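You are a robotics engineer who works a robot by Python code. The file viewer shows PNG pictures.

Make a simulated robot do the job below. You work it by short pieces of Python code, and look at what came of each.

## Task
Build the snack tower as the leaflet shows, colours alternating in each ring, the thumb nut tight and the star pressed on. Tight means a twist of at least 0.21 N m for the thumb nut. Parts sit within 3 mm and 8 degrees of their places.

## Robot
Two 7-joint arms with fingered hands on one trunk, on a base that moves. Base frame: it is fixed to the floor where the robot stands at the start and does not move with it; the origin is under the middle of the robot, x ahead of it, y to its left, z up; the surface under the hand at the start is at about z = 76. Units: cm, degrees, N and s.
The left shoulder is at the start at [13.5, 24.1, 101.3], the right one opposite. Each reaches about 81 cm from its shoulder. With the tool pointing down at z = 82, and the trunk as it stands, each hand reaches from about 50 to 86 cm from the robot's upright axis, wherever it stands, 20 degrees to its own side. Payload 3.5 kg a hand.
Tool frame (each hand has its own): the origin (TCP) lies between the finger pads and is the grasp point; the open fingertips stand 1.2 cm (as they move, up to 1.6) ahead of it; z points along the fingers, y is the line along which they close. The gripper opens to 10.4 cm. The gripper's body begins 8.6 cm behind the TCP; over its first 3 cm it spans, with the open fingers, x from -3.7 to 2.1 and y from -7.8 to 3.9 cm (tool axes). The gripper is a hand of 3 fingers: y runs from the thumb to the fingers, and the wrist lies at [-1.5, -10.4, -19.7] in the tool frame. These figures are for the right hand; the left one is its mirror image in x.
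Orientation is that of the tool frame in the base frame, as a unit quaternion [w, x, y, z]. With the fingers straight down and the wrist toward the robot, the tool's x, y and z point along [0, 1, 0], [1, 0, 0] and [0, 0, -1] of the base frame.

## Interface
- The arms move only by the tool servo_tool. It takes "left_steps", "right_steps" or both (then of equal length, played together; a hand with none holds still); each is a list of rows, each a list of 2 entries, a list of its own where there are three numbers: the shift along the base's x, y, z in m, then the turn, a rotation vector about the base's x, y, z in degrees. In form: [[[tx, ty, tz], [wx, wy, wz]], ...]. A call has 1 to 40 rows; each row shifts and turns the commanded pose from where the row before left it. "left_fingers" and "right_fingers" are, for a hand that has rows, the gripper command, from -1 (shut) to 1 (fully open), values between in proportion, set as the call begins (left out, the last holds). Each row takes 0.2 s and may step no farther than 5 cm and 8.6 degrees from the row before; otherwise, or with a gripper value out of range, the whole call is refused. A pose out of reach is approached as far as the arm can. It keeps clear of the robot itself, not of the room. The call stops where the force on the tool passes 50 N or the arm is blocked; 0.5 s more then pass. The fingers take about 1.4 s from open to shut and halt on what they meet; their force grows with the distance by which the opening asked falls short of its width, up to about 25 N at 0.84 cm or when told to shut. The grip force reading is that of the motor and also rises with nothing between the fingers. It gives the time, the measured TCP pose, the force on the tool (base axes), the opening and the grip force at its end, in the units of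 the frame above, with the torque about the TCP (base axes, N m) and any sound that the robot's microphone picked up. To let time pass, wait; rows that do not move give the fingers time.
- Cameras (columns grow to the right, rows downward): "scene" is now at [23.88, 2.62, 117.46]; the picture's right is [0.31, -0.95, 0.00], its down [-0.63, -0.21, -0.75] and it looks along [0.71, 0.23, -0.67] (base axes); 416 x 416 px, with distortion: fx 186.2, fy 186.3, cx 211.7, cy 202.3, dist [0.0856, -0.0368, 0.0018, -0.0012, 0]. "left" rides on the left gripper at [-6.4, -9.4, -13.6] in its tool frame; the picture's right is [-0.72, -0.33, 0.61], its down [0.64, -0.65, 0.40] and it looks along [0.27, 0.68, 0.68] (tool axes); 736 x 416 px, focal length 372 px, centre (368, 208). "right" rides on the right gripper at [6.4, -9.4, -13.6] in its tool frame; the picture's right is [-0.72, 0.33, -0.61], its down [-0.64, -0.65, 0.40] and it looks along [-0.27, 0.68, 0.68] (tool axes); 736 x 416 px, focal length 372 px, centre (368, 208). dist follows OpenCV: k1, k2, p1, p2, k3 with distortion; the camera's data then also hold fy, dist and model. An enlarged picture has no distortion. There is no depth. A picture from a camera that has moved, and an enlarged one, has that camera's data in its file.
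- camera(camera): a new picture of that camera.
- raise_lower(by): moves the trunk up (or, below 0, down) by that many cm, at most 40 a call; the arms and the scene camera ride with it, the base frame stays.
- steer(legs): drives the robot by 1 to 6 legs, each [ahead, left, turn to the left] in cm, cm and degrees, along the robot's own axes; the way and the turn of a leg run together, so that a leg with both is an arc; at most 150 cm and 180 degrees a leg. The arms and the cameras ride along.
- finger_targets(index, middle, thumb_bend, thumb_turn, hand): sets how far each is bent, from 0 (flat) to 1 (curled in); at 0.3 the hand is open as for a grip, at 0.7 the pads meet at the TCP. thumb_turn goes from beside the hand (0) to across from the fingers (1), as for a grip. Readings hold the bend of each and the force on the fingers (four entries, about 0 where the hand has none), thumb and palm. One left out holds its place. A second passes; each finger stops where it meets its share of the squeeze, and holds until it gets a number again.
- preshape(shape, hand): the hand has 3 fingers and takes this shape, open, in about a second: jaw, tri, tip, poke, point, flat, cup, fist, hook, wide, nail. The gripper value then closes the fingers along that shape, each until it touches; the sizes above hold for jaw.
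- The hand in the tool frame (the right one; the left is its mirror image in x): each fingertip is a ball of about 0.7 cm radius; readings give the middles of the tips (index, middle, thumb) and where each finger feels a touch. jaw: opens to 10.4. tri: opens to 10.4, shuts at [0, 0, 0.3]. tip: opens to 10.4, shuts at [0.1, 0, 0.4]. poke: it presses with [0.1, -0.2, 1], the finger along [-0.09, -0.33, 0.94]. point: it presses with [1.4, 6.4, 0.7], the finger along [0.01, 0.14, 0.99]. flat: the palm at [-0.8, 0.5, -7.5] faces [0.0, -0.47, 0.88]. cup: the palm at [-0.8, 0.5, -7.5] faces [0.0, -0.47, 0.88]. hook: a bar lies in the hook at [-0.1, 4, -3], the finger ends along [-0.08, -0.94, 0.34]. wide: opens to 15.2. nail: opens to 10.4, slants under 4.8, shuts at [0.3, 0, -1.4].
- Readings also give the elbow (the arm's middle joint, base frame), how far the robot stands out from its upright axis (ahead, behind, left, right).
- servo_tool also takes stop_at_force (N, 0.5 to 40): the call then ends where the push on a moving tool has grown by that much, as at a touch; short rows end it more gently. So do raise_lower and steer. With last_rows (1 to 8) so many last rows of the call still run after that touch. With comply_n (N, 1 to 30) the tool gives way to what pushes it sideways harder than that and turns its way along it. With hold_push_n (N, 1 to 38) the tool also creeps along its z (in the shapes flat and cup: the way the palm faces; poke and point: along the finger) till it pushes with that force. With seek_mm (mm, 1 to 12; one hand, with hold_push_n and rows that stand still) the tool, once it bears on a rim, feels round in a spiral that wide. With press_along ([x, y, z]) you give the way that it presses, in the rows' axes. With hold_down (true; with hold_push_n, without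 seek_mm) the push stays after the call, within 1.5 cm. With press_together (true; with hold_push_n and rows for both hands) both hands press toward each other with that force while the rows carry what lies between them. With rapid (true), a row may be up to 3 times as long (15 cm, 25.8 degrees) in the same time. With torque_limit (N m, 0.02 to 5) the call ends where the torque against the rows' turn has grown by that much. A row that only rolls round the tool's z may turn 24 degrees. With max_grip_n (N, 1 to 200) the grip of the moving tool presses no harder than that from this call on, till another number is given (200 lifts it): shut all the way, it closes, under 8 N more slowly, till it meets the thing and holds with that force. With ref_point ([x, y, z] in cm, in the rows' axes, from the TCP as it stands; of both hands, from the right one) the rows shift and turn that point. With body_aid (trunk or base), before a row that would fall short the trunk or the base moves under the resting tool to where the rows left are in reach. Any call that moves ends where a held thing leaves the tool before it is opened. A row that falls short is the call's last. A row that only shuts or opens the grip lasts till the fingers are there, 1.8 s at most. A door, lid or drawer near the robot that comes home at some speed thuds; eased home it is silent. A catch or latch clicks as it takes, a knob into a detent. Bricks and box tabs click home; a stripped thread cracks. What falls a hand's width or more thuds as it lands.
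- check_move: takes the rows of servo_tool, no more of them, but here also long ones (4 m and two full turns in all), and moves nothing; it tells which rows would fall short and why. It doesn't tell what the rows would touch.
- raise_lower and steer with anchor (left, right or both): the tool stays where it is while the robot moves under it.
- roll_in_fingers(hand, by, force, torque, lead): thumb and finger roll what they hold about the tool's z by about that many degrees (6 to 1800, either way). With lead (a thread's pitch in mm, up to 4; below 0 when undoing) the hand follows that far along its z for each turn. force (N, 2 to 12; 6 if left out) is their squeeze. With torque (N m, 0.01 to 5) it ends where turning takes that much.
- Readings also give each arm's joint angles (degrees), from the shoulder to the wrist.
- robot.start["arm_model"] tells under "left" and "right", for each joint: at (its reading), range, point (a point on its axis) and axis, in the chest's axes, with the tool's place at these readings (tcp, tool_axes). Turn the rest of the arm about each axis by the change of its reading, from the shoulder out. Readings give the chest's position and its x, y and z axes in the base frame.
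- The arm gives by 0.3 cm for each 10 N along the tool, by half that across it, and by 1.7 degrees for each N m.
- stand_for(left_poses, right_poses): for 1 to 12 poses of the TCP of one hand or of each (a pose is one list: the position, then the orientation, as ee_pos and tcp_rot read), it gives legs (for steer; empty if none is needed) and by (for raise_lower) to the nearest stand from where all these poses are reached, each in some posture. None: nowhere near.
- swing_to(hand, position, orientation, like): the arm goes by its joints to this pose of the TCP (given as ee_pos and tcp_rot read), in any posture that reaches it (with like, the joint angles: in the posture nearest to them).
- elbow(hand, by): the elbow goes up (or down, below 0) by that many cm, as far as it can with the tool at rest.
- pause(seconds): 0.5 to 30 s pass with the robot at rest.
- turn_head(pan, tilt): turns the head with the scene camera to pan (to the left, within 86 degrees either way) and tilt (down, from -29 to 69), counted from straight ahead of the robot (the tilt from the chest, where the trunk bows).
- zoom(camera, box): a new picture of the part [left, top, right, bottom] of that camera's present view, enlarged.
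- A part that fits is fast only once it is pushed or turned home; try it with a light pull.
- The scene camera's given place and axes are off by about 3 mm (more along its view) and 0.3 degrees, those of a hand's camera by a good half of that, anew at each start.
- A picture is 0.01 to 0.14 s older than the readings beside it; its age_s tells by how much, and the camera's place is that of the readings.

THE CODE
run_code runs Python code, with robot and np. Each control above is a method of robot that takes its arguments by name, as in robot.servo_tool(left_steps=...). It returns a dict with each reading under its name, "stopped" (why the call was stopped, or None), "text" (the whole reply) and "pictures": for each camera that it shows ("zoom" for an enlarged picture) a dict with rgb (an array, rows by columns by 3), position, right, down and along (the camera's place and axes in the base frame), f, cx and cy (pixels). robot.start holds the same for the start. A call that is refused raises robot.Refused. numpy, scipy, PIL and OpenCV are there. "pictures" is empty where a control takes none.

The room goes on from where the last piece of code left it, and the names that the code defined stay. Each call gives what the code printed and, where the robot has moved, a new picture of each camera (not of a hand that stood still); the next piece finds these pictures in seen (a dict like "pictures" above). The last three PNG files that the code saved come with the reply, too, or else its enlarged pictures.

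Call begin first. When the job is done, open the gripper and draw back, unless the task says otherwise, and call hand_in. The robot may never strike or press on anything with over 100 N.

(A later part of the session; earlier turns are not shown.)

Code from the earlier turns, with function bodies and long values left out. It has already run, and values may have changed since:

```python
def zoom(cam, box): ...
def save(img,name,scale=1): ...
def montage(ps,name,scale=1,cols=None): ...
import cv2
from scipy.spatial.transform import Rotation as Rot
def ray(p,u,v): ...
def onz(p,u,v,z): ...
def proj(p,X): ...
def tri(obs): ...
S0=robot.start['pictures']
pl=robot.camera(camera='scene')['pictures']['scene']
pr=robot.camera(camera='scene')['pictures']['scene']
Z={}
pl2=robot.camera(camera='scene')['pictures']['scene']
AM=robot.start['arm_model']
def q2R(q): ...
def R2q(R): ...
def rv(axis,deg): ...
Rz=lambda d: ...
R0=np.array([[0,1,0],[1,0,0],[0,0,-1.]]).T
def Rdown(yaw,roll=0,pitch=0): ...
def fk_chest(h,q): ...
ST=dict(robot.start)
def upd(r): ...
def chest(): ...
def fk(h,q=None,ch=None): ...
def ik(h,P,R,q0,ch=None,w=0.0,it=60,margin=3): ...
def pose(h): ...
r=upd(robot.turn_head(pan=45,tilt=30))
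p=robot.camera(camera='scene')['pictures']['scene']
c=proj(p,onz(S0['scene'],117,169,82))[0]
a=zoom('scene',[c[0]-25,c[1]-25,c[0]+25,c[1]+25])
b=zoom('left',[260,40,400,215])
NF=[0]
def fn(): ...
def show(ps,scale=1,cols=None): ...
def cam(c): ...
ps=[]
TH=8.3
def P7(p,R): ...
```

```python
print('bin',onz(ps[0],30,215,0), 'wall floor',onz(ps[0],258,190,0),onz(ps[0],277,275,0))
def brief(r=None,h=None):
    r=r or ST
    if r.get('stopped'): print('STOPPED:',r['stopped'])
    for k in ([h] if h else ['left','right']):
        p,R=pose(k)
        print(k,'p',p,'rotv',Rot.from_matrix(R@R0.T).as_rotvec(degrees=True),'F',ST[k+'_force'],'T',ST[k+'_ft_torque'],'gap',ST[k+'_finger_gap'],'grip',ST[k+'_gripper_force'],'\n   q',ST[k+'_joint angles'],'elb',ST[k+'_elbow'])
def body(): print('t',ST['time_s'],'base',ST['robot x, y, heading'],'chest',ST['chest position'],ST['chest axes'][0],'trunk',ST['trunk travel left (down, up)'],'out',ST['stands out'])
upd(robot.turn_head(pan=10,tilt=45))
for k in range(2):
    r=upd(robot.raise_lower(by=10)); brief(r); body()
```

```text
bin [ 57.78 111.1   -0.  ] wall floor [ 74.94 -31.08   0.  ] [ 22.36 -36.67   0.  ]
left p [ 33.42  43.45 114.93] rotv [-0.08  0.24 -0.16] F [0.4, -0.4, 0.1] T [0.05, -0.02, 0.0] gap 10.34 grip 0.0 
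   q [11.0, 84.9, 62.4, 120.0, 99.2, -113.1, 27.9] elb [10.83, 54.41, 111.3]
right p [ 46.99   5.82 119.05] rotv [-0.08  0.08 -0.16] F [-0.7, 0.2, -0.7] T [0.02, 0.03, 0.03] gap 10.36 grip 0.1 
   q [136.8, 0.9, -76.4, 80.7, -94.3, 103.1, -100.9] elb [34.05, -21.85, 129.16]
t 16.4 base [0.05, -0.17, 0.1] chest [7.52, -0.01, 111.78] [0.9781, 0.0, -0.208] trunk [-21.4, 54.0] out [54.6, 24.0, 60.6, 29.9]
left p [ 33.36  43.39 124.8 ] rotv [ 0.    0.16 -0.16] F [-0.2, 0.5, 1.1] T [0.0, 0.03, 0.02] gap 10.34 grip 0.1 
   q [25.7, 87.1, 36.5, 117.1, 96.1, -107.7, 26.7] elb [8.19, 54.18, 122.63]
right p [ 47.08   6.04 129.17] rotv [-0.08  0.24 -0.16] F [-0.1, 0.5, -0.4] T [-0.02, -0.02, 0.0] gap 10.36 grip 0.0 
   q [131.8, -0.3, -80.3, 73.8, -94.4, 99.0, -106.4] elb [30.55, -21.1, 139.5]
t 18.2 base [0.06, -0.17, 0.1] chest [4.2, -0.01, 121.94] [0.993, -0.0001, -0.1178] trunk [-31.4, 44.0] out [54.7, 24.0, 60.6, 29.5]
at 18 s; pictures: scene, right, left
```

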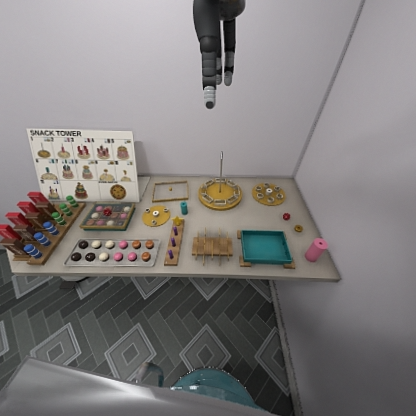

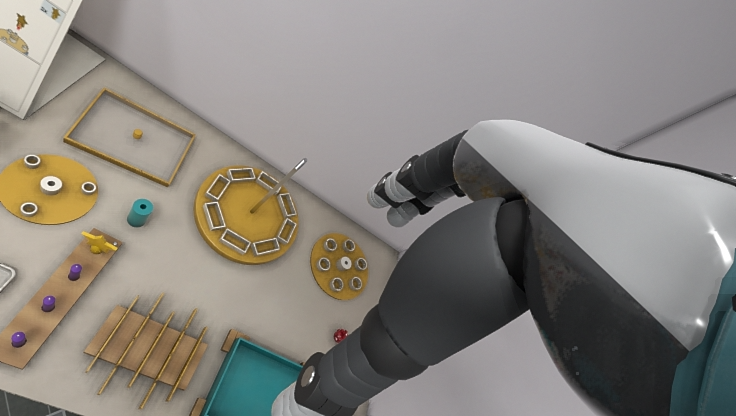

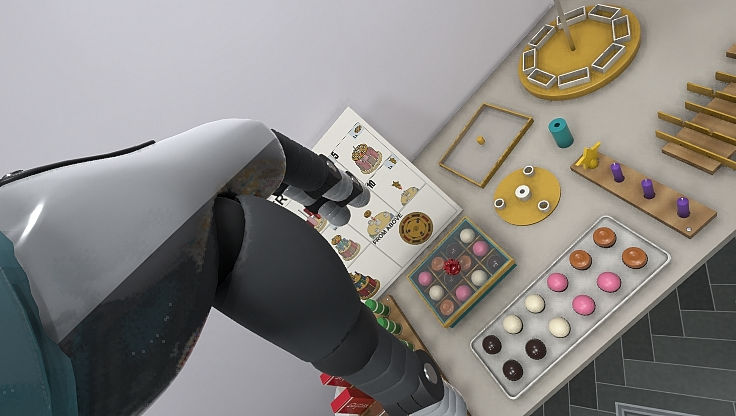

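```python
def rows_to(p0,R0_,P,R,step=3.0,rot=6.0,nmin=1):
    d=np.array(P,float)-p0; w=Rot.from_matrix(R@R0_.T).as_rotvec(degrees=True)
    n=int(max(nmin,np.ceil(np.linalg.norm(d)/step),np.ceil(np.linalg.norm(w)/rot)))
    return [[(d/n/100).tolist(),(w/n).tolist()] for _ in range(n)]
ZERO=[[0,0,0],[0,0,0]]
def path_rows(h,wps,step=3.0,rot=6.0):
    p,R=pose(h);rows=[]
    for P,Q in wps:
        P=p if P is None else np.array(P,float); Q=R if Q is None else Q
        rows+=rows_to(p,R,P,Q,step,rot); p,R=P,Q
    return rows
def servo(h,rows,fingers=None,**kw):
    r=None
    for i in range(0,len(rows),40):
        a={h+'_steps':rows[i:i+40]}
        if fingers is not None and i==0: a[h+'_fingers']=fingers
        r=upd(robot.servo_tool(**a,**kw))
        if r['stopped']: print('STOPPED:',r['stopped']); break
    return r
def go(h,P=None,R=None,step=3.0,rot=6.0,**kw): return servo(h,path_rows(h,[(P,R)],step,rot),**kw)
def gopath(h,wps,step=3.0,rot=6.0,**kw): return servo(h,path_rows(h,wps,step,rot),**kw)
def chk(h,wps):
    return robot.check_move(**{h+'_steps':path_rows(h,wps,300,170)})
r=chk('left',[([45,42,118],Rdown(-60)),([42,38,112],Rdown(-115))]); print(r['text'],r.keys())
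```

```text
every row is in reach
left fingertips at the last pose, as now bent (base frame): [[39.0, 33.0, 111.9], [40.5, 32.2, 111.8], [44.5, 43.4, 111.9]] dict_keys(['stopped', 'text', 'every row is in reach', 'left fingertips at the last pose, as now bent (base frame)', 'pictures'])
at 18 s; pictures: scene
```

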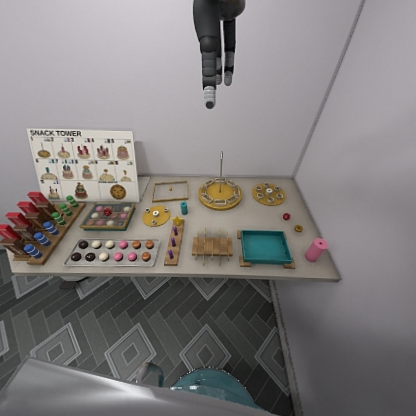

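```python
r=gopath('left',[([45,42,118],Rdown(-60)),([42,42,108],Rdown(-115))]); brief(r,'left'); body(); print(r['pictures'].keys())
```

```text
left p [ 42.11  41.96 108.1 ] rotv [  -0.     -0.19 -115.07] F [-0.4, 0.0, 0.1] T [0.01, 0.02, -0.03] gap 10.34 grip 0.0 
   q [-42.6, 119.3, 37.8, 73.9, 146.6, -96.1, -113.2] elb [20.06, 49.36, 131.29]
t 22.5 base [0.05, -0.17, 0.1] chest [4.24, 0.05, 122.35] [0.9934, 0.0, -0.1146] trunk [-31.4, 44.0] out [54.5, 24.0, 57.5, 29.5]
dict_keys([])
at 23 s; pictures: scene, left
```

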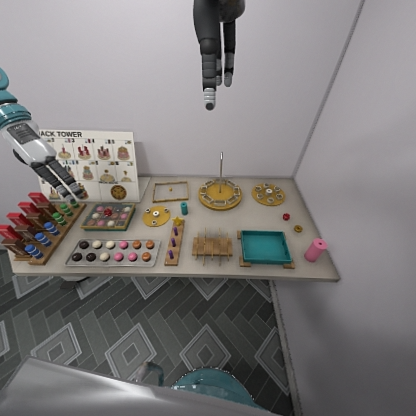

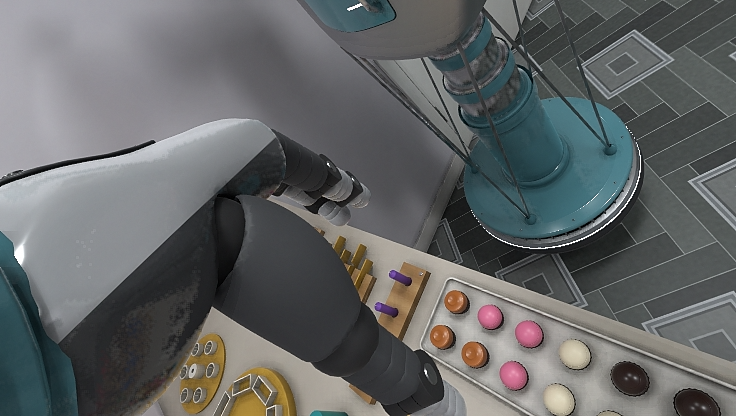

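```python
r=go('left',[44,46,112],Rdown(-115)@rv([0,0,1],0)); 
Rl=rv([1,0,0],-25)@Rdown(-125)
print(chk('left',[([42,44,108],Rl)])['text'])
r=go('left',[42,44,108],Rl); brief(r,'left')
p=cam('left'); im=p['rgb'].copy()
for x in (0,10,20,30):
    for z in (60,76,90,105,120):
        u,v=proj(p,[x,0,z])[0]; cv2.circle(im,(int(u),int(v)),2,(255,0,0),-1); cv2.putText(im,'%d,%d'%(x,z),(int(u)+2,int(v)),0,0.3,(255,255,0),1)
show(im,2)
```

```text
left hand would fall short: row 1 (row 1: joint 5, 6 at its end (1 is at the shoulder); short by 0.4 cm and 3.0 degrees; the last pose is in reach with the trunk moved by 5.0 cm; with body_aid the robot looks for a place from which the rows are in reach)
left fingertips at the last pose, as now bent (base frame): [[38.1, 39.8, 109.6], [39.4, 38.8, 109.9], [45.2, 48.3, 105.8]]
left p [ 41.98  43.99 108.26] rotv [ -12.66  -24.23 -122.16] F [-0.4, -0.4, -1.0] T [0.02, 0.04, -0.02] gap 10.34 grip 0.1 
   q [-61.0, 122.5, 44.4, 48.2, 161.5, -115.3, -138.8] elb [23.34, 48.31, 127.46]
at 25 s; pictures: scene, left, v002.png
```

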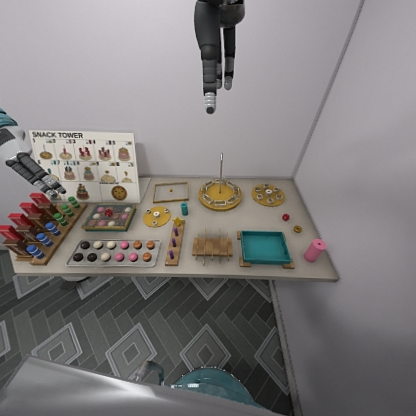

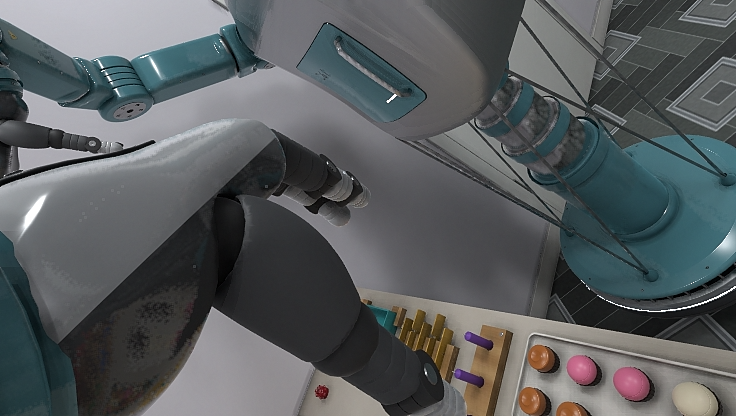

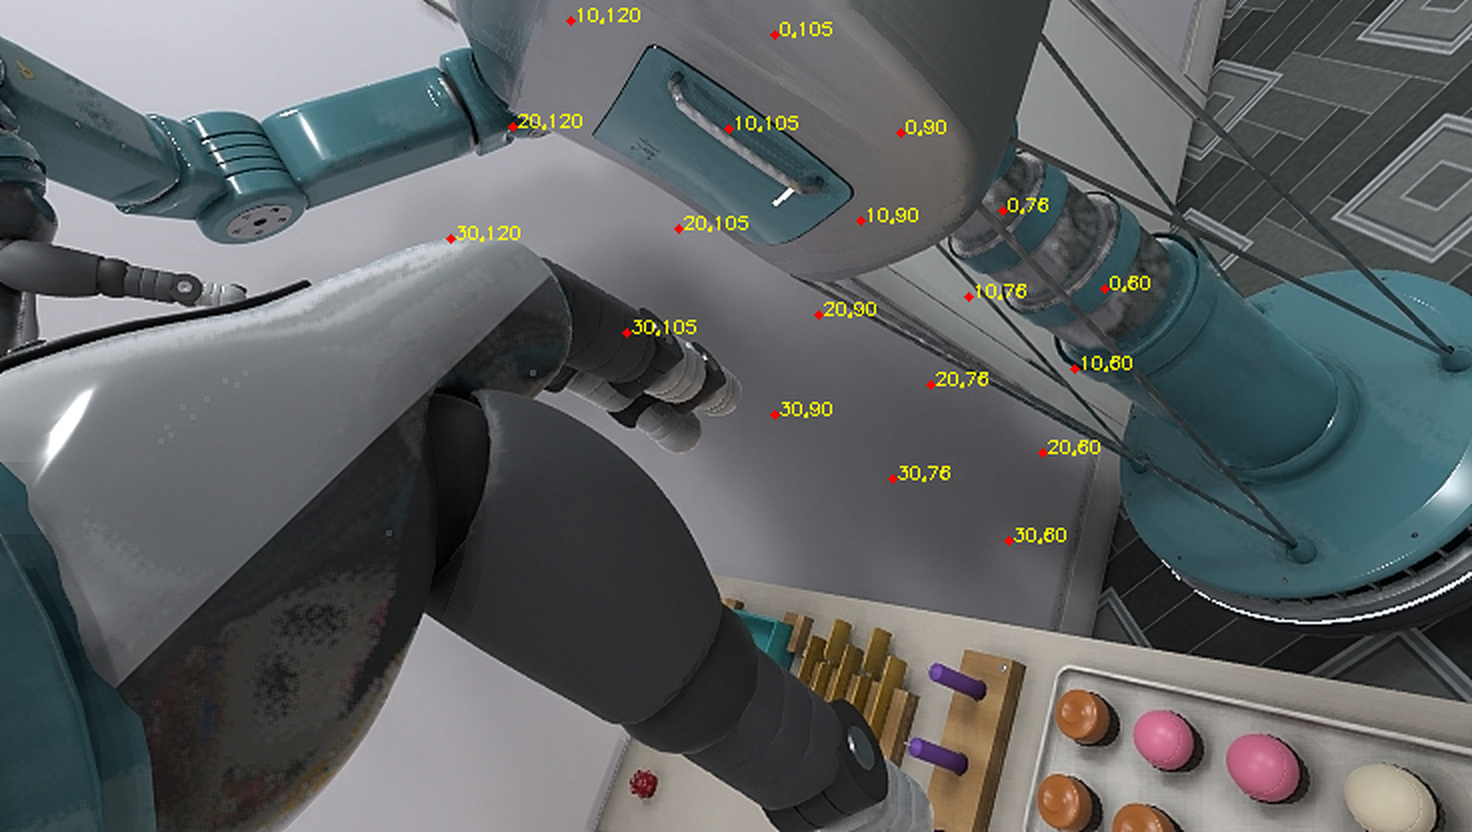

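```python
r=gopath('left',[([46,44,114],Rdown(-100)),([46,30,118],Rdown(-20))]); brief(r,'left')
def intool(h,p):
    P,R=pose(h); return R.T@(p['position']-P), Rot.from_matrix(R.T@np.array([p['right'],p['down'],p['along']]).T).as_rotvec(degrees=True)
np.set_printoptions(precision=3)
for k in range(2):
    r=robot.camera(camera='left'); print([k for k in r.keys()]); p=r['pictures']['left']; print(intool('left',p),p['position'],p['right'])
print(intool('right',cam('right')))
upd(robot.turn_head(pan=35,tilt=20)); p=cam('scene')
P,R=pose('left'); c=proj(p,P+R@[0,-6,-10])[0]
z=zoom('scene',[max(0,c[0]-100),max(0,c[1]-100),max(0,c[0]-100)+200,max(0,c[1]-100)+200]); im=z['rgb'].copy()
u,v=proj(z,cam('left')['position'])[0]; cv2.circle(im,(int(u),int(v)),3,(255,0,0),-1)
show(im,2)
```

```text
left p [ 46.06  30.04 118.19] rotv [ -0.08  -0.24 -19.54] F [0.3, 0.2, -0.7] T [0.05, -0.06, 0.03] gap 10.34 grip 0.1 
   q [-1.9, 128.9, 16.7, 115.3, 118.0, -42.6, 15.6] elb [11.57, 47.1, 141.29]
['stopped', 'text', 'taken', 'pictures']
(array([ -6.486,  -9.462, -13.528]), array([ -38.937,  -47.95 , -134.233])) [ 34.92  27.12 131.68] [-0.545 -0.568 -0.616]
['stopped', 'text', 'taken', 'pictures']
(array([ -6.486,  -9.462, -13.528]), array([ -38.937,  -47.95 , -134.233])) [ 34.92  27.12 131.68] [-0.545 -0.568 -0.616]
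(array([  6.264,  -9.357, -13.506]), array([-38.787,  47.81 , 134.282]))
at 30 s; pictures: scene, left, v003.png
```

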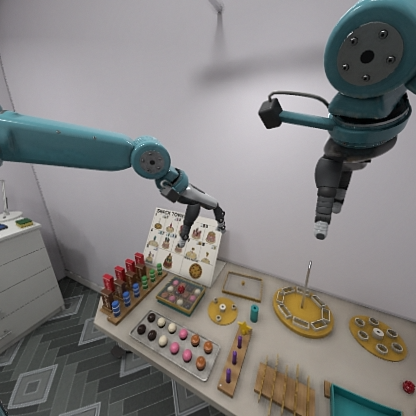

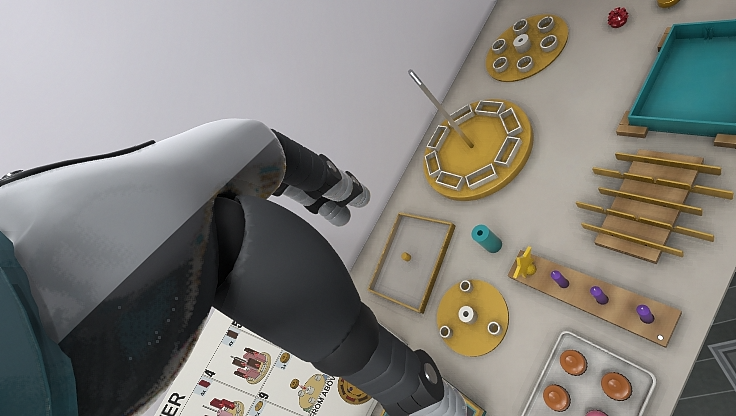

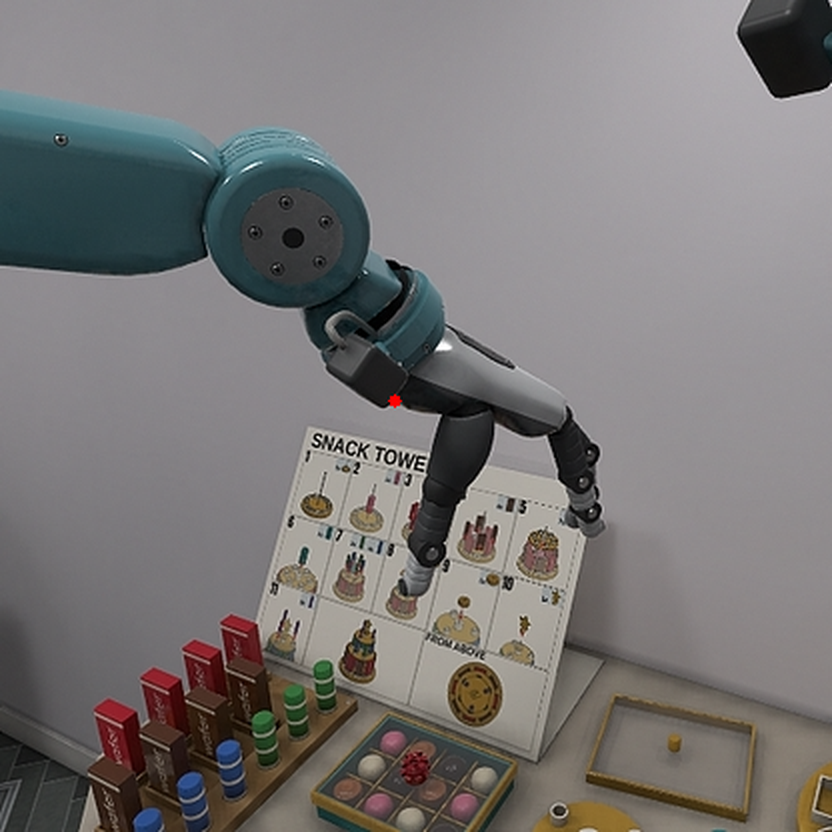

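```python
RT=Rz(TH)
def T(u,v,z): return RT@np.array([u,v,z],float)
def toT(P): return RT.T@np.array(P,float)
def RD(yaw,roll=0,pitch=0): return Rdown(yaw+TH,roll,pitch)
def drive_to(u,v,hd=0,**kw):
    x,y,h=ST['robot x, y, heading']; d=Rz(-h)@(T(u,v,0)-[x,y,0]); dh=hd+TH-h
    legs=[[float(d[0]),float(d[1]),0.0]]
    if abs(dh)>0.7: legs.append([0.0,0.0,float(dh)])
    r=upd(robot.steer(legs=legs,**kw))
    if r['stopped']: print('STOPPED',r['stopped'])
    x,y,h=ST['robot x, y, heading']; print('base now (table)',toT([x,y,0])[:2],h-TH)
    return r
drive_to(15,17); brief(); body()
upd(robot.turn_head(pan=-15,tilt=45))
```

```text
base now (table) [14.946 17.385] -0.3000000000000007
left p [ 53.67  55.59 118.12] rotv [  0.162   0.    -11.445] F [0.7, -0.2, -0.3] T [0.02, -0.01, -0.02] gap 10.34 grip 0.1 
   q [-2.0, 129.0, 16.7, 115.2, 118.0, -42.9, 15.4] elb [17.08, 67.26, 141.45]
right p [ 57.96  31.77 129.32] rotv [-0.081  0.243  8.275] F [0.3, -0.3, 0.2] T [0.01, -0.02, -0.03] gap 10.36 grip 0.1 
   q [130.9, 0.1, -80.7, 74.9, -94.7, 98.5, -105.7] elb [45.72, 2.58, 140.06]
t 32.9 base [12.28, 19.36, 8.0] chest [16.36, 19.78, 122.58] [0.9835, 0.1425, -0.1118] trunk [-32.0, 43.4] out [54.5, 24.0, 54.7, 29.6]
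at 34 s; pictures: scene, right, left
```

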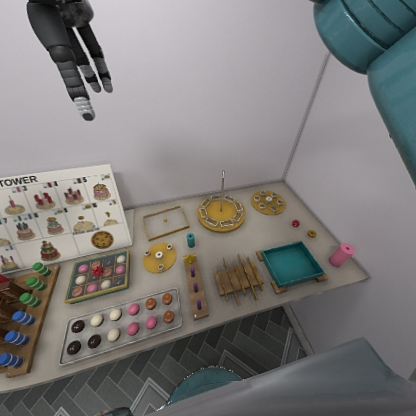

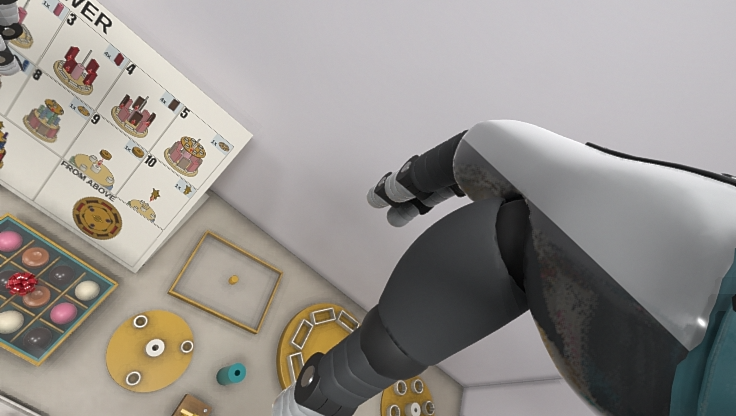

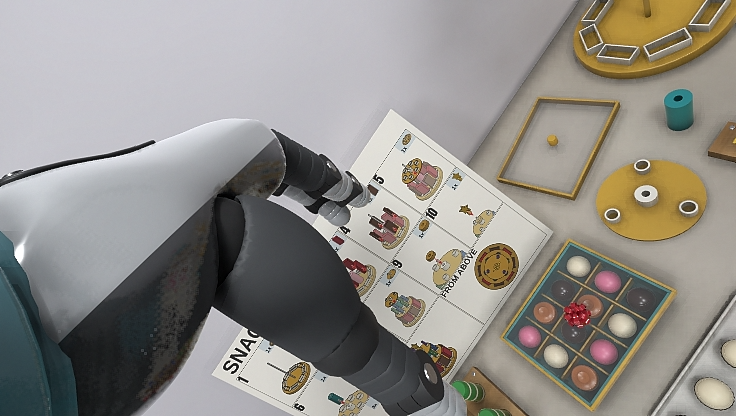

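```python
np.set_printoptions(precision=2)
CN={}
CN['right']=(np.array([6.4,-9.4,-13.6]),Rot.from_rotvec([-38.86,47.88,134.26],degrees=True).as_matrix())
CN['left']=(np.array([-6.4,-9.4,-13.6]),Rot.from_rotvec([-38.86,-47.88,-134.26],degrees=True).as_matrix())
def lookpose(h,X,dist,R,px=None):
    px=px or ((220,170) if h=='right' else (516,170))
    d=np.array([(px[0]-368)/372,(px[1]-208)/372,1.]);d/=np.linalg.norm(d)
    return np.array(X)-R@(CN[h][0]+CN[h][1]@d*dist)
TW=T(78.4,-2.9,78)
def armclear(h,q=None,ch=None):
    p,R,pts=fk(h,q,ch); e=toT(pts[3]); w=toT(pts[5])
    return dict(elb=e.round(1),wr=w.round(1),wall=round(min(e[1],w[1])+41.7-5.5,1),back=round(95.2-max(e[0],w[0])-5.5,1))
for yaw,roll,pitch,dist in[(0,0,0,35),(30,0,0,35),(60,0,0,35),(-25,0,0,35),(10,30,0,35),(10,-30,0,35),(20,0,20,35)]:
    R=RD(yaw,roll,pitch);P=lookpose('right',TW+[0,0,4],dist,R)
    q,e=ik('right',P,R,ST['right_joint angles'])
    print(yaw,roll,pitch,toT(P),round(e,2),q.round(0),armclear('right',q))
for yaw,roll,pitch,dist in[(0,0,0,35),(-30,0,0,35),(-60,0,0,35),(-90,0,0,35),(-30,30,0,35),(-30,-30,0,35),(-30,0,20,35)]:
    R=RD(yaw,roll,pitch);P=lookpose('left',TW+[0,0,4],dist,R)
    q,e=ik('left',P,R,ST['left_joint angles'])
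    print(yaw,roll,pitch,toT(P),round(e,2),q.round(0),armclear('left',q))
```

```text
0 0 0 [ 67.72 -11.99  96.94] 0.01 [  97.   63. -101.  112. -127.   58. -119.] {'elb': array([ 37.2, -32.3, 121.9]), 'wr': array([ 57.3, -13.5, 116.7]), 'wall': np.float64(3.9), 'back': np.float64(32.4)}
30 0 0 [ 73.7  -16.11  96.94] 2.38 [ 116.   55. -130.   91.  -90.   28. -169.] {'elb': array([ 39.5, -30.3, 127. ]), 'wr': array([ 63.3, -20.2, 116.3]), 'wall': np.float64(5.9), 'back': np.float64(26.4)}
60 0 0 [ 80.93 -16.69  96.94] 10.75 [ 118.   44. -144.   85. -104.    8. -169.] {'elb': array([ 43.1, -26.6, 128.4]), 'wr': array([ 65. , -18.6, 113.1]), 'wall': np.float64(9.6), 'back': np.float64(24.7)}
-25 0 0 [64.88 -6.63 96.94] 0.0 [ 102.   49. -108.  119. -131.   82.  -78.] {'elb': array([ 42.7, -27.9, 123.4]), 'wr': array([ 54.8,  -3.6, 116.7]), 'wall': np.float64(8.3), 'back': np.float64(34.9)}
10 30 0 [ 70.55 -19.86  90.4 ] 3.38 [  49.   63.  -50.   83.  -90.   45. -169.] {'elb': array([ 32.9, -32.7, 112.1]), 'wr': array([ 60.4, -29. , 108.3]), 'wall': np.float64(3.5), 'back': np.float64(29.3)}
10 -30 0 [67.95 -5.15 99.49] 0.0 [ 107.   38. -113.  114. -135.   83. -115.] {'elb': array([ 46.2, -23.2, 126.1]), 'wr': array([ 56.2,   1.5, 117.3]), 'wall': np.float64(13.0), 'back': np.float64(33.5)}
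20 0 20 [ 76.88 -13.13  99.69] 2.12 [ 101.   39. -100.   66.  -90.   66. -169.] {'elb': array([ 46.1, -23.7, 123.9]), 'wr': array([ 72.3, -14.1, 121.6]), 'wall': np.float64(12.5), 'back': np.float64(17.4)}
0 0 0 [67.72  6.19 96.94] 19.11 [-63. 144.  61. 123.  39. -43. 114.] {'elb': array([ 45.8,  57. , 130.1]), 'wr': array([ 52.1,  31.9, 119.6]), 'wall': np.float64(68.1), 'back': np.float64(37.6)}
-30 0 0 [73.7  10.31 96.94] 16.07 [-63. 144.  60. 114.  43. -32.  82.] {'elb': array([ 45.8,  57. , 130.1]), 'wr': array([ 56.4,  33.3, 119.7]), 'wall': np.float64(69.5), 'back': np.float64(33.3)}
-60 0 0 [80.93 10.89 96.94] 18.94 [-63. 144.  52. 100.  84.  -4.  16.] {'elb': array([ 45.8,  57.2, 129.7]), 'wr': array([ 62.2,  38.2, 117.5]), 'wall': np.float64(74.4), 'back': np.float64(27.5)}
-90 0 0 [87.49  7.78 96.94] 25.97 [-63. 144.  54. 100. 142.  -4. -64.] {'elb': array([ 45.8,  57.1, 129.8]), 'wr': array([ 62.6,  37.9, 118.5]), 'wall': np.float64(74.1), 'back': np.float64(27.1)}
-30 30 0 [69.35  2.79 99.49] 23.01 [-63. 144.  66. 119.  43. -34.  64.] {'elb': array([ 45.7,  56.9, 130.4]), 'wr': array([ 54.1,  31.5, 122.1]), 'wall': np.float64(67.7), 'back': np.float64(35.6)}
-30 -30 0 [76.82 15.73 90.4 ] 15.84 [-63. 144.  46. 105.  42. -10.  98.] {'elb': array([ 45.7,  57.3, 129.5]), 'wr': array([ 60.2,  38.8, 114.4]), 'wall': np.float64(75.0), 'back': np.float64(29.5)}
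-30 0 20 [78.68  7.43 99.69] 22.09 [-63. 144.  65. 106.  69. -32.  61.] {'elb': array([ 45.8,  56.9, 130.3]), 'wr': array([ 59.9,  33.9, 123. ]), 'wall': np.float64(70.1), 'back': np.float64(29.8)}
at 34 s; pictures: none, as the robot has not moved
```

```python
def chest_at(u,v,hd,z):
    x=np.interp(z,[91,102.08,111.78,121.94,135],[17.5,11.52,7.52,4.2,1.5]); pit=np.interp(z,[91,102.08,111.78,121.94,135],[29,18.8,12.0,6.77,2.5])
    H=Rz(TH+hd); return T(u,v,0)+H@[x,0,z], H@rv([0,1,0],pit)
rng=np.random.default_rng(0)
def margin(h,q):
    rg=np.array(AM[h]['range']); return float(np.minimum(q-rg[:,0],rg[:,1]-q).min())
def sols(h,P,R,ch=None,n=24):
    rg=np.array(AM[h]['range']); out=[]
    for k in range(n):
        q0=rng.uniform(rg[:,0]*0.8,rg[:,1]*0.8); q0[3]=80; q0[1]=rng.uniform(0,90)
        q,e=ik(h,P,R,q0,ch,it=40)
        if e<0.05: out.append(q)
    out.sort(key=lambda q:-margin(h,q)); return out
def lst(h,P,R,ch=None,k=5,n=24):
    for q in sols(h,P,R,ch,n)[:k]:
        a=armclear(h,q,ch); print('  ',q.round(0),'m%.0f'%margin(h,q),a['elb'],a['wr'])
ch=chest_at(17,20,-12,112)
for h,P,R in[('left',T(60,25,105),RD(-45)),('left',T(60,25,105),RD(0)),('right',T(49.6,-35.6,84),RD(-10,-40)),('right',T(78.4,-2.9,111),RD(0,-45)),('right',T(78.4,-2.9,87),RD(0,-45))]:
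    print(h,toT(P)); lst(h,P,R,ch,8,30)
```

```text
left [ 60.  25. 105.]
   [113.  55. -70. 136.  87. -82.  51.] m8 [ 54.7  60.1 116.2] [ 53.7  33.5 124.7]
   [-10. 134.  45. 136. 102. -43.  48.] m8 [ 45.4  59.3 131.6] [ 53.7  33.5 124.7]
   [-19. 129.  56. 136.  98. -51.  50.] m8 [ 47.5  60.5 128.8] [ 53.7  33.5 124.7]
   [ 134.   56.  -94.  136.  -89.   69. -129.] m8 [ 52.   61.2 121.6] [ 53.7  33.5 124.7]
   [  99.   50.  -54.  136.  -96.   92. -130.] m8 [ 56.4  58.3 112.2] [ 53.7  33.5 124.7]
   [ -7. 136.  42. 136. 103. -40.  47.] m8 [ 44.7  58.7 132.6] [ 53.7  33.5 124.7]
   [ 92.  46. -46. 136.  82. -98.  49.] m8 [ 57.3  56.9 109.9] [ 53.7  33.5 124.7]
   [-58. 124.  99. 136.  89. -76.  51.] m8 [ 53.5  60.8 118.8] [ 53.7  33.5 124.7]
left [ 60.  25. 105.]
   [ 129.   40.  -85.  136.   85. -101.  106.] m8 [ 56.4  53.6 123.3] [ 49.6  26.5 124.7]
   [ 143.   39. -100.  136.  -91.   90.  -74.] m8 [ 53.5  54.  127.9] [ 49.5  26.5 124.7]
   [-42. 140.  86. 136.  87. -95. 106.] m7 [ 54.8  54.  126. ] [ 49.5  26.5 124.7]
   [-40. 141.  83. 136.  88. -92. 106.] m6 [ 54.1  54.  127. ] [ 49.5  26.5 124.7]
   [ 120.   38.  -76.  136.   82. -109.  105.] m6 [ 58.1  52.8 120.1] [ 49.6  26.5 124.7]
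   [ 118.   38.  -74.  136.   82. -111.  105.] m4 [ 58.3  52.5 119.4] [ 49.6  26.5 124.7]
   [ 117.   38.  -73.  136.   82. -111.  104.] m4 [ 58.4  52.5 119.2] [ 49.5  26.5 124.7]
   [ -62.  142.  107.  136.   82. -111.  105.] m4 [ 58.4  52.5 119.3] [ 49.6  26.5 124.7]
right [ 49.6 -35.6  84. ]
   [ -3.  70.  -2. 132.  13. -82.  28.] m12 [ 15.5 -33.2 100.8] [ 41.3 -22.4 100.1]
   [ 49.  87. -63. 132.  16. -77.  47.] m12 [ 18.3 -35.5 109.2] [ 41.3 -22.4 100.1]
   [ -3.  70.  -2. 132.  13. -82.  28.] m12 [ 15.5 -33.2 100.9] [ 41.3 -22.4 100.1]
   [  2.  39.  12. 132.   4. -87.  -6.] m12 [ 16.  -24.1  88.3] [ 41.3 -22.4 100.1]
   [  1.  79. -10. 132.  15. -79.  38.] m12 [ 16.7 -34.7 105.1] [ 41.3 -22.4 100.1]
   [  6.  27.  16. 132.   0. -87. -19.] m12 [ 18.  -19.3  84.8] [ 41.3 -22.4 100.1]
   [-30. 101.  10. 132.  17. -73.  59.] m12 [ 21.1 -35.7 114.2] [ 41.3 -22.4 100.1]
   [ 107.   87. -122.  132.   16.  -76.   50.] m12 [ 18.9 -35.7 110.4] [ 41.3 -22.4 100.1]
right [ 78.4  -2.9 111. ]
   [ 131.    2. -106.   68.   67.  -91.   34.] m24 [ 47.9  -9.5 125.4] [ 67.9  10.  126. ]
   [ 129.    3. -103.   68.   64.  -93.   33.] m22 [ 48.2  -9.8 124.7] [ 67.9  10.  126. ]
   [ 126.    3.  -98.   68. -121.   96. -149.] m19 [ 48.7 -10.2 123.4] [ 67.9  10.  126. ]
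   [ 143.   -4. -127.   68.   87.  -77.   37.] m19 [ 45.4  -6.2 129.8] [ 67.9  10.  126. ]
   [124.   3. -96.  68.  56. -97.  31.] m18 [ 48.9 -10.3 122.8] [ 67.9  10.  126. ]
   [123.   4. -93.  68.  54. -98.  30.] m17 [ 49.1 -10.4 122.2] [ 67.9  10.  126. ]
   [ 116.    3.  -83.   68.   43. -104.   25.] m11 [ 50.  -10.5 119.4] [ 67.9  10.  126. ]
   [ 115.    3.  -82.   68.   42. -104.   24.] m11 [ 50.1 -10.5 119.1] [ 67.9  10.  126. ]
right [78.4 -2.9 87. ]
   [ 100.    4. -106.   73.   38.  -89.   50.] m26 [ 50.9 -10.9 109.6] [ 67.9  10.  102. ]
   [ 101.    3. -108.   73. -140.   88. -129.] m24 [ 51.  -10.8 110.1] [ 67.9  10.  102. ]
   [ 65.  -4. -51.  73. -17. -97.  12.] m18 [46.5 -6.5 95. ] [ 68.  10. 102.]
   [ 81.   4. -78.  73.  12. -97.  32.] m18 [ 49.3 -10.8 101.5] [ 67.9  10.  102. ]
   [ 81.   4. -78.  73.  11. -97.  32.] m18 [ 49.2 -10.8 101.4] [ 67.9  10.  102. ]
   [ 69.  -1. -57.  73. -10. -98.  17.] m17 [47.2 -8.  96.3] [ 67.9  10.  102. ]
   [ 79.   4. -75.  73.   9. -98.  30.] m17 [ 49.  -10.6 100.7] [ 67.9  10.  102. ]
   [ 62.  -6. -46.  73. -22. -95.   9.] m17 [46.  -5.5 94.2] [ 67.9  10.  102. ]
at 34 s; pictures: none, as the robot has not moved
```

```python
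drive_to(16.5,21,-10)
def swing(h,P,R,like=None):
    kw=dict(hand=h,position=[float(x) for x in P],orientation=R2q(R))
    if like is not None: kw['like']=[float(x) for x in like]
    r=upd(robot.swing_to(**kw))
    if r['stopped']: print('STOPPED',r['stopped'])
    return r
def st(h):
    p,R=pose(h); a=armclear(h)
    print(h,'T',toT(p),'rv',Rot.from_matrix(RT.T@R@R0.T).as_rotvec(degrees=True).round(1),'F',ST[h+'_force'],'gap',ST[h+'_finger_gap'],'grip',ST[h+'_gripper_force'],'q',np.round(ST[h+'_joint angles']).astype(int),'elb',a['elb'],'wr',a['wr'])
st('left');st('right')
P,R=T(62,38,116),RD(-30)
q,e=ik('left',P,R,[113,55,-70,120,87,-82,51]);print(q,e,armclear('left',q))
swing('left',P,R,q); st('left'); body()
```

```text
base now (table) [16.27 20.92] -9.700000000000001
left T [ 66.89  42.75 118.1 ] rv [  0.2  -0.  -29.5] F [-0.4, 0.9, -0.5] gap 10.34 grip 0.0 q [ -2 129  17 115 118 -43  15] elb [ 35.8  65.3 141.5] wr [ 58.5  49.2 137.9]
right T [ 63.77  18.86 129.36] rv [-0.1  0.2 -9.8] F [0.1, 0.2, 0.0] gap 10.36 grip 0.1 q [ 131    0  -81   75  -95   98 -106] elb [ 43.   -5.2 140. ] wr [ 53.2  19.2 149.2]
[107.03  70.01 -72.15 128.8   86.71 -80.81  40.52] 0.0005222464834822349 {'elb': array([ 43.4,  68.6, 125.7]), 'wr': array([ 53.7,  44.5, 135.7]), 'wall': np.float64(80.7), 'back': np.float64(36.0)}
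left T [ 62.16  38.07 116.13] rv [  0.    0.2 -30.2] F [0.6, -0.4, -0.3] gap 10.34 grip 0.0 q [101  69 -66 129  86 -83  40] elb [ 43.7  68.2 125. ] wr [ 53.7  44.3 135.8]
t 40.3 base [13.08, 23.05, -1.4] chest [17.22, 22.79, 122.92] [0.9937, -0.0255, -0.1093] trunk [-32.0, 43.4] out [54.5, 24.0, 58.3, 29.5]
at 40 s; pictures: scene, right, left
```

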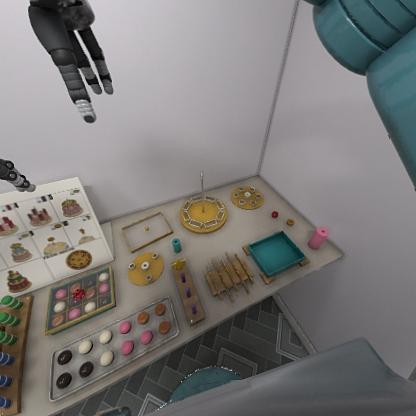

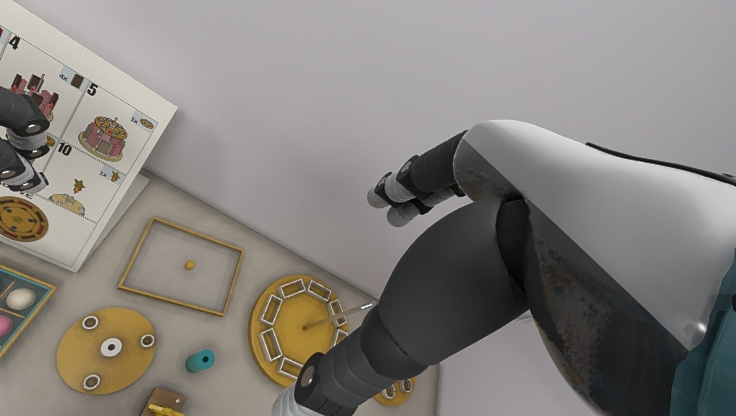

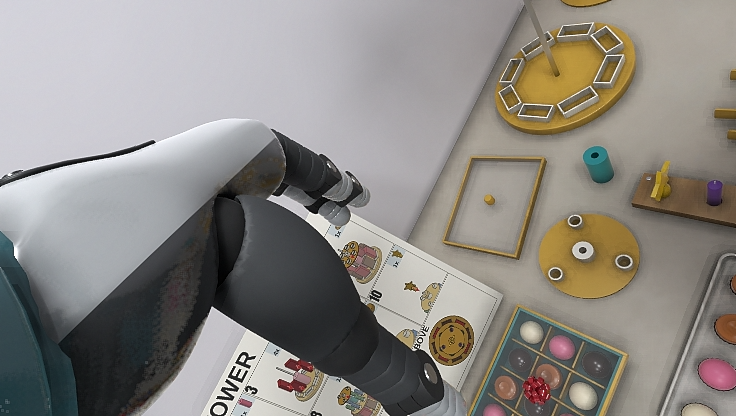

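```python
SC={}
def campose(c):
    if c=='scene':
        return cam('scene')
    P,R=pose(c); Rc=R@CN[c][1]
    return dict(position=P+R@CN[c][0],right=Rc[:,0],down=Rc[:,1],along=Rc[:,2],f=372.,cx=368.,cy=208.)
def look(c,pts,pad=1.0):
    """zoom on the given 3D points, with pad cm around"""
    p=campose(c); pts=np.atleast_2d(pts); uv=proj(p,pts)
    dist=np.min((pts-p['position'])@p['along']); m=pad*p['f']/dist
    W,H=(416,416) if c=='scene' else (736,416)
    lo=uv.min(0)-m; hi=uv.max(0)+m; ce=(lo+hi)/2; s=min(1.0,max((hi-lo)[0]/W,(hi-lo)[1]/H,1/6.))
    w,hh=s*W,s*H
    x0=np.clip(ce[0]-w/2,0,W-w); y0=np.clip(ce[1]-hh/2,0,H-hh)
    z=zoom(c,[float(x0),float(y0),float(x0+w),float(y0+hh)]); z['cam']=c
    if c!='scene': z['tcp']=pose(c)
    return z
def ring(C,r,n=12): 
    a=np.linspace(0,2*np.pi,n,endpoint=False); return np.array(C)+r*np.stack([np.cos(a),np.sin(a),0*a],1)
CAL={'right':[],'left':[],'scene':[]}
def calshot(c):
    a=look(c,ring(TW,10),0.3); b=look(c,[TW+[0,0,23],TW+[0,0,20]],1.5); CAL[c].append((a,b)); return a,b
go('right',T(64,-2,118),RD(-10)); st('right')
for yaw,roll,pitch,dist in[(-25,0,0,38),(0,-30,0,38)]:
    R=RD(yaw,roll,pitch);P=lookpose('right',TW+[0,0,6],dist,R,(200,190))
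    go('right',P,R); st('right'); a,b=calshot('right')
show([CAL['right'][0][0],CAL['right'][0][1],a,b],1,2)
```

```text
right T [ 64.15  -2.03 117.93] rv [ 0.1  0.2 -9.8] F [-0.2, 0.0, -0.7] gap 10.36 grip 0.1 q [ 118   39  -85  109 -103   89 -111] elb [ 38.7 -24.5 131.2] wr [ 53.5  -1.7 137.7]
right T [ 65.12  -7.07 102.75] rv [ -0.3  -0.2 -25.1] F [-0.2, 0.5, -0.6] gap 10.36 grip 0.1 q [ 102   44  -97  114 -124   84  -92] elb [ 38.4 -26.4 124.4] wr [ 54.9  -3.8 122.4]
right T [ 68.05  -1.72 105.02] rv [-30.2  -0.   -0.2] F [0.0, -0.4, 0.0] gap 10.36 grip 0.1 q [ 109   22 -104  103 -126   91 -117] elb [ 44.8 -17.4 127.9] wr [ 57.6   7.  122.8]
at 46 s; pictures: scene, right, v004.png
```

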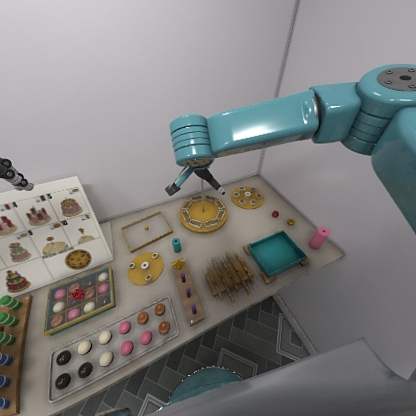

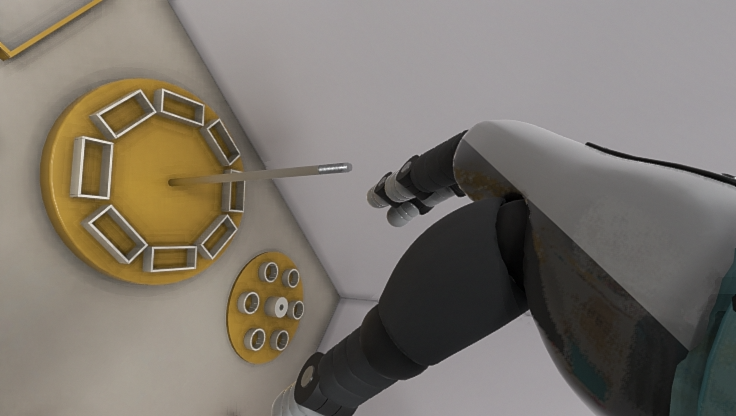

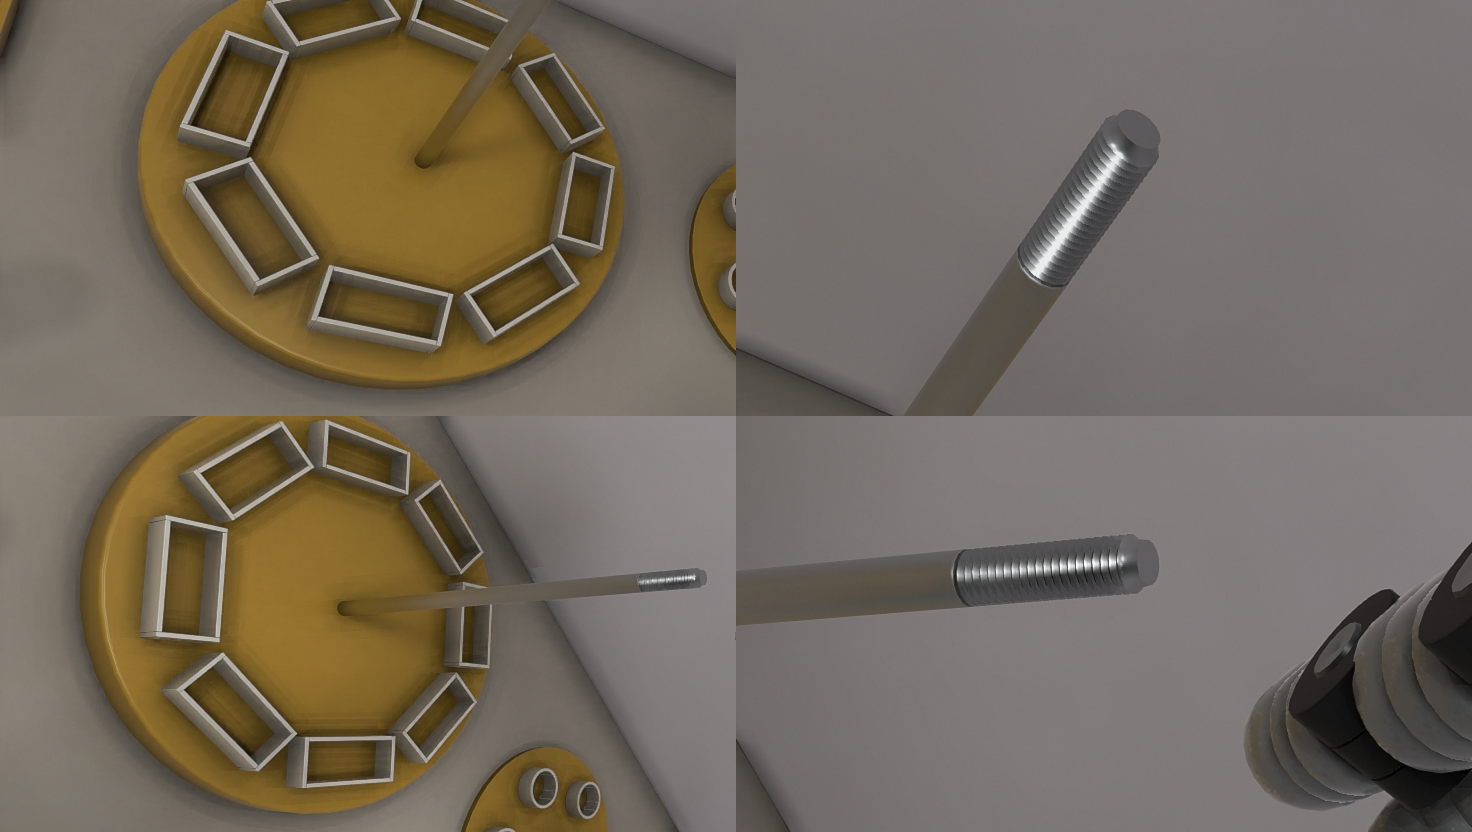

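```python
(a1,b1),(a2,b2)=CAL['right']
X,e=tri([(b1,402,129),(b2,412,146)]);print('top',toT(X),e)
X,e=tri([(a1,424,161),(a2,345,192)]);print('bot',toT(X),e)
for p,q in zip([(184,182),(251,157),(318,260),(257,290)],[(166,100),(227,113),(220,225),(153,217)]):
    X,e=tri([(a1,*p),(a2,*q)]);print(toT(X),np.round(e,2))
views=[(25,-20,0,42),(0,0,22,40),(-45,-25,0,42),(-10,25,0,42)]
for yaw,roll,pitch,dist in views:
    R=RD(yaw,roll,pitch);P=lookpose('right',TW+[0,0,5],dist,R,(200,190))
    q,e=ik('right',P,R,ST['right_joint angles'])
    print(toT(P),round(e,2),q.round(0),armclear('right',q))
```

```text
top [80.52 -3.36 99.05] [0.09539618715080697, 0.09539618715079684]
bot [80.56 -3.37 77.47] [0.04416290832717966, 0.04416290832714957]
[75.69  4.89 79.29] [0.01 0.01]
[77.59  3.17 78.92] [0.07 0.07]
[73.96 -0.26 79.02] [0.02 0.02]
[72.51  1.39 78.29] [0.05 0.05]
[ 67.91  -9.5  107.19] 0.01 [ 112.   49. -102.  109. -115.   61. -153.] {'elb': array([ 35.7, -28.1, 127.4]), 'wr': array([ 56.2,  -9.1, 126.2]), 'wall': np.float64(8.1), 'back': np.float64(33.5)}
[ 75.63 -12.47 106.23] 0.02 [ 104.   21.  -92.   42.  -89.   80. -169.] {'elb': array([ 45.6, -16.6, 125.7]), 'wr': array([ 73.3, -14. , 128.4]), 'wall': np.float64(19.6), 'back': np.float64(16.4)}
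[ 70.1    6.2  107.24] 0.01 [ 106.   -8.  -99.   54. -114.  112.  -98.] {'elb': array([ 48.2,  -1.7, 126.5]), 'wr': array([ 67.6,  18.5, 125.7]), 'wall': np.float64(34.5), 'back': np.float64(22.1)}
[ 63.12 -18.69  99.01] 0.01 [  94.   74.  -99.  104.  -95.   36. -140.] {'elb': array([ 24.5, -33.4, 121.3]), 'wr': array([ 51.1, -26.4, 116.3]), 'wall': np.float64(2.8), 'back': np.float64(38.6)}
at 46 s; pictures: none, as the robot has not moved
```

```python
TW=T(80.5,-3.4,77.5)
def calshot(c):
    a=look(c,ring(TW+[0,0,1.2],9.5),0.3); b=look(c,[TW+[0,0,21.5],TW+[0,0,19]],1.2); CAL[c].append((a,b)); return a,b
for yaw,roll,pitch,dist in [(25,-20,0,43),(-5,0,18,43),(-45,-25,0,44),(-15,15,0,44)]:
    R=RD(yaw,roll,pitch);P=lookpose('right',TW+[0,0,6],dist,R,(200,190)); P[2]=max(P[2],104)
    go('right',P,R); st('right'); calshot('right')
go('right',T(58,-12,108),RD(-15,-20)); st('right')
calshot('scene')
for yaw,roll,pitch,dist in [(-45,0,0,48),(-70,0,0,45),(-30,-25,0,45),(-60,25,0,48),(-60,-25,10,42)]:
    R=RD(yaw,roll,pitch);P=lookpose('left',TW+[0,0,6],dist,R,(536,190))
    q,e=ik('left',P,R,ST['left_joint angles'])
    print(toT(P),round(e,2),q.round(0),armclear('left',q))
```

```text
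right T [ 69.56  -9.9  108.59] rv [-19.5  -4.4  25. ] F [-0.5, -0.8, -0.4] gap 10.36 grip 0.1 q [ 111   48  -99  104 -112   62 -158] elb [ 36.3 -27.6 127.4] wr [ 57.7  -9.6 127.6]
right T [ 74.4  -12.7  109.32] rv [ 0.8 18.2 -4.9] F [0.0, -0.1, -0.5] gap 10.36 grip 0.1 q [ 108   28  -95   56  -89   79 -156] elb [ 43.4 -19.9 127.8] wr [ 70.5 -13.9 131.3]
right T [ 71.98   6.72 109.4 ] rv [-23.9   9.9 -44.4] F [0.1, -0.8, -0.2] gap 10.36 grip 0.0 q [ 109  -15 -104   41 -109  108 -105] elb [ 47.7   1.7 127.8] wr [ 69.6  19.2 127.9]
right T [ 63.58 -15.16 103.8 ] rv [ 15.   -2.1 -15. ] F [-0.1, 0.3, -0.1] gap 10.36 grip 0.0 q [  99   68  -91  114 -113   58 -117] elb [ 27.4 -32.8 122.3] wr [ 51.6 -18.8 122.5]
right T [ 57.88 -11.88 108.16] rv [-19.7   2.5 -15.1] F [-0.1, 0.4, -0.4] gap 10.36 grip 0.1 q [ 112   50  -96  127 -119  100 -108] elb [ 35.5 -28.5 127.1] wr [ 49.3  -4.1 127.1]
[ 76.83  14.71 110.82] 0.0 [ 98.  21. -75.  77.  74. -71.  21.] {'elb': array([ 56.9,  46.5, 123.2]), 'wr': array([ 70.5,  23.2, 130.5]), 'wall': np.float64(59.4), 'back': np.float64(19.2)}
[ 85.13  13.03 108.26] 1.19 [101.  -5. -68.  11.  95. -69. -47.] {'elb': array([ 55.1,  33.3, 124.8]), 'wr': array([ 81.3,  23.9, 127.6]), 'wall': np.float64(60.1), 'back': np.float64(8.4)}
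[ 78.26  20.41 101.73] 0.01 [ 83.  35. -73.  79.  84. -54.  28.] {'elb': array([ 54.6,  54. , 116.3]), 'wr': array([ 74.,  34., 119.]), 'wall': np.float64(70.2), 'back': np.float64(15.7)}
[ 70.81   8.79 112.57] 0.0 [104.  12. -82.  91.  60. -77.  23.] {'elb': array([ 56.7,  41.7, 126. ]), 'wr': array([ 59.6,  14.4, 131.1]), 'wall': np.float64(50.6), 'back': np.float64(30.1)}
[ 92.8   13.23 101.14] 11.1 [ 92.  -2. -69.   8. 103. -65. -38.] {'elb': array([ 55.7,  34.7, 120.5]), 'wr': array([ 82.8,  27.8, 118.8]), 'wall': np.float64(64.0), 'back': np.float64(6.9)}
at 57 s; pictures: scene, right, 084_zoom.png, 087_zoom.png, 089_zoom.png
```

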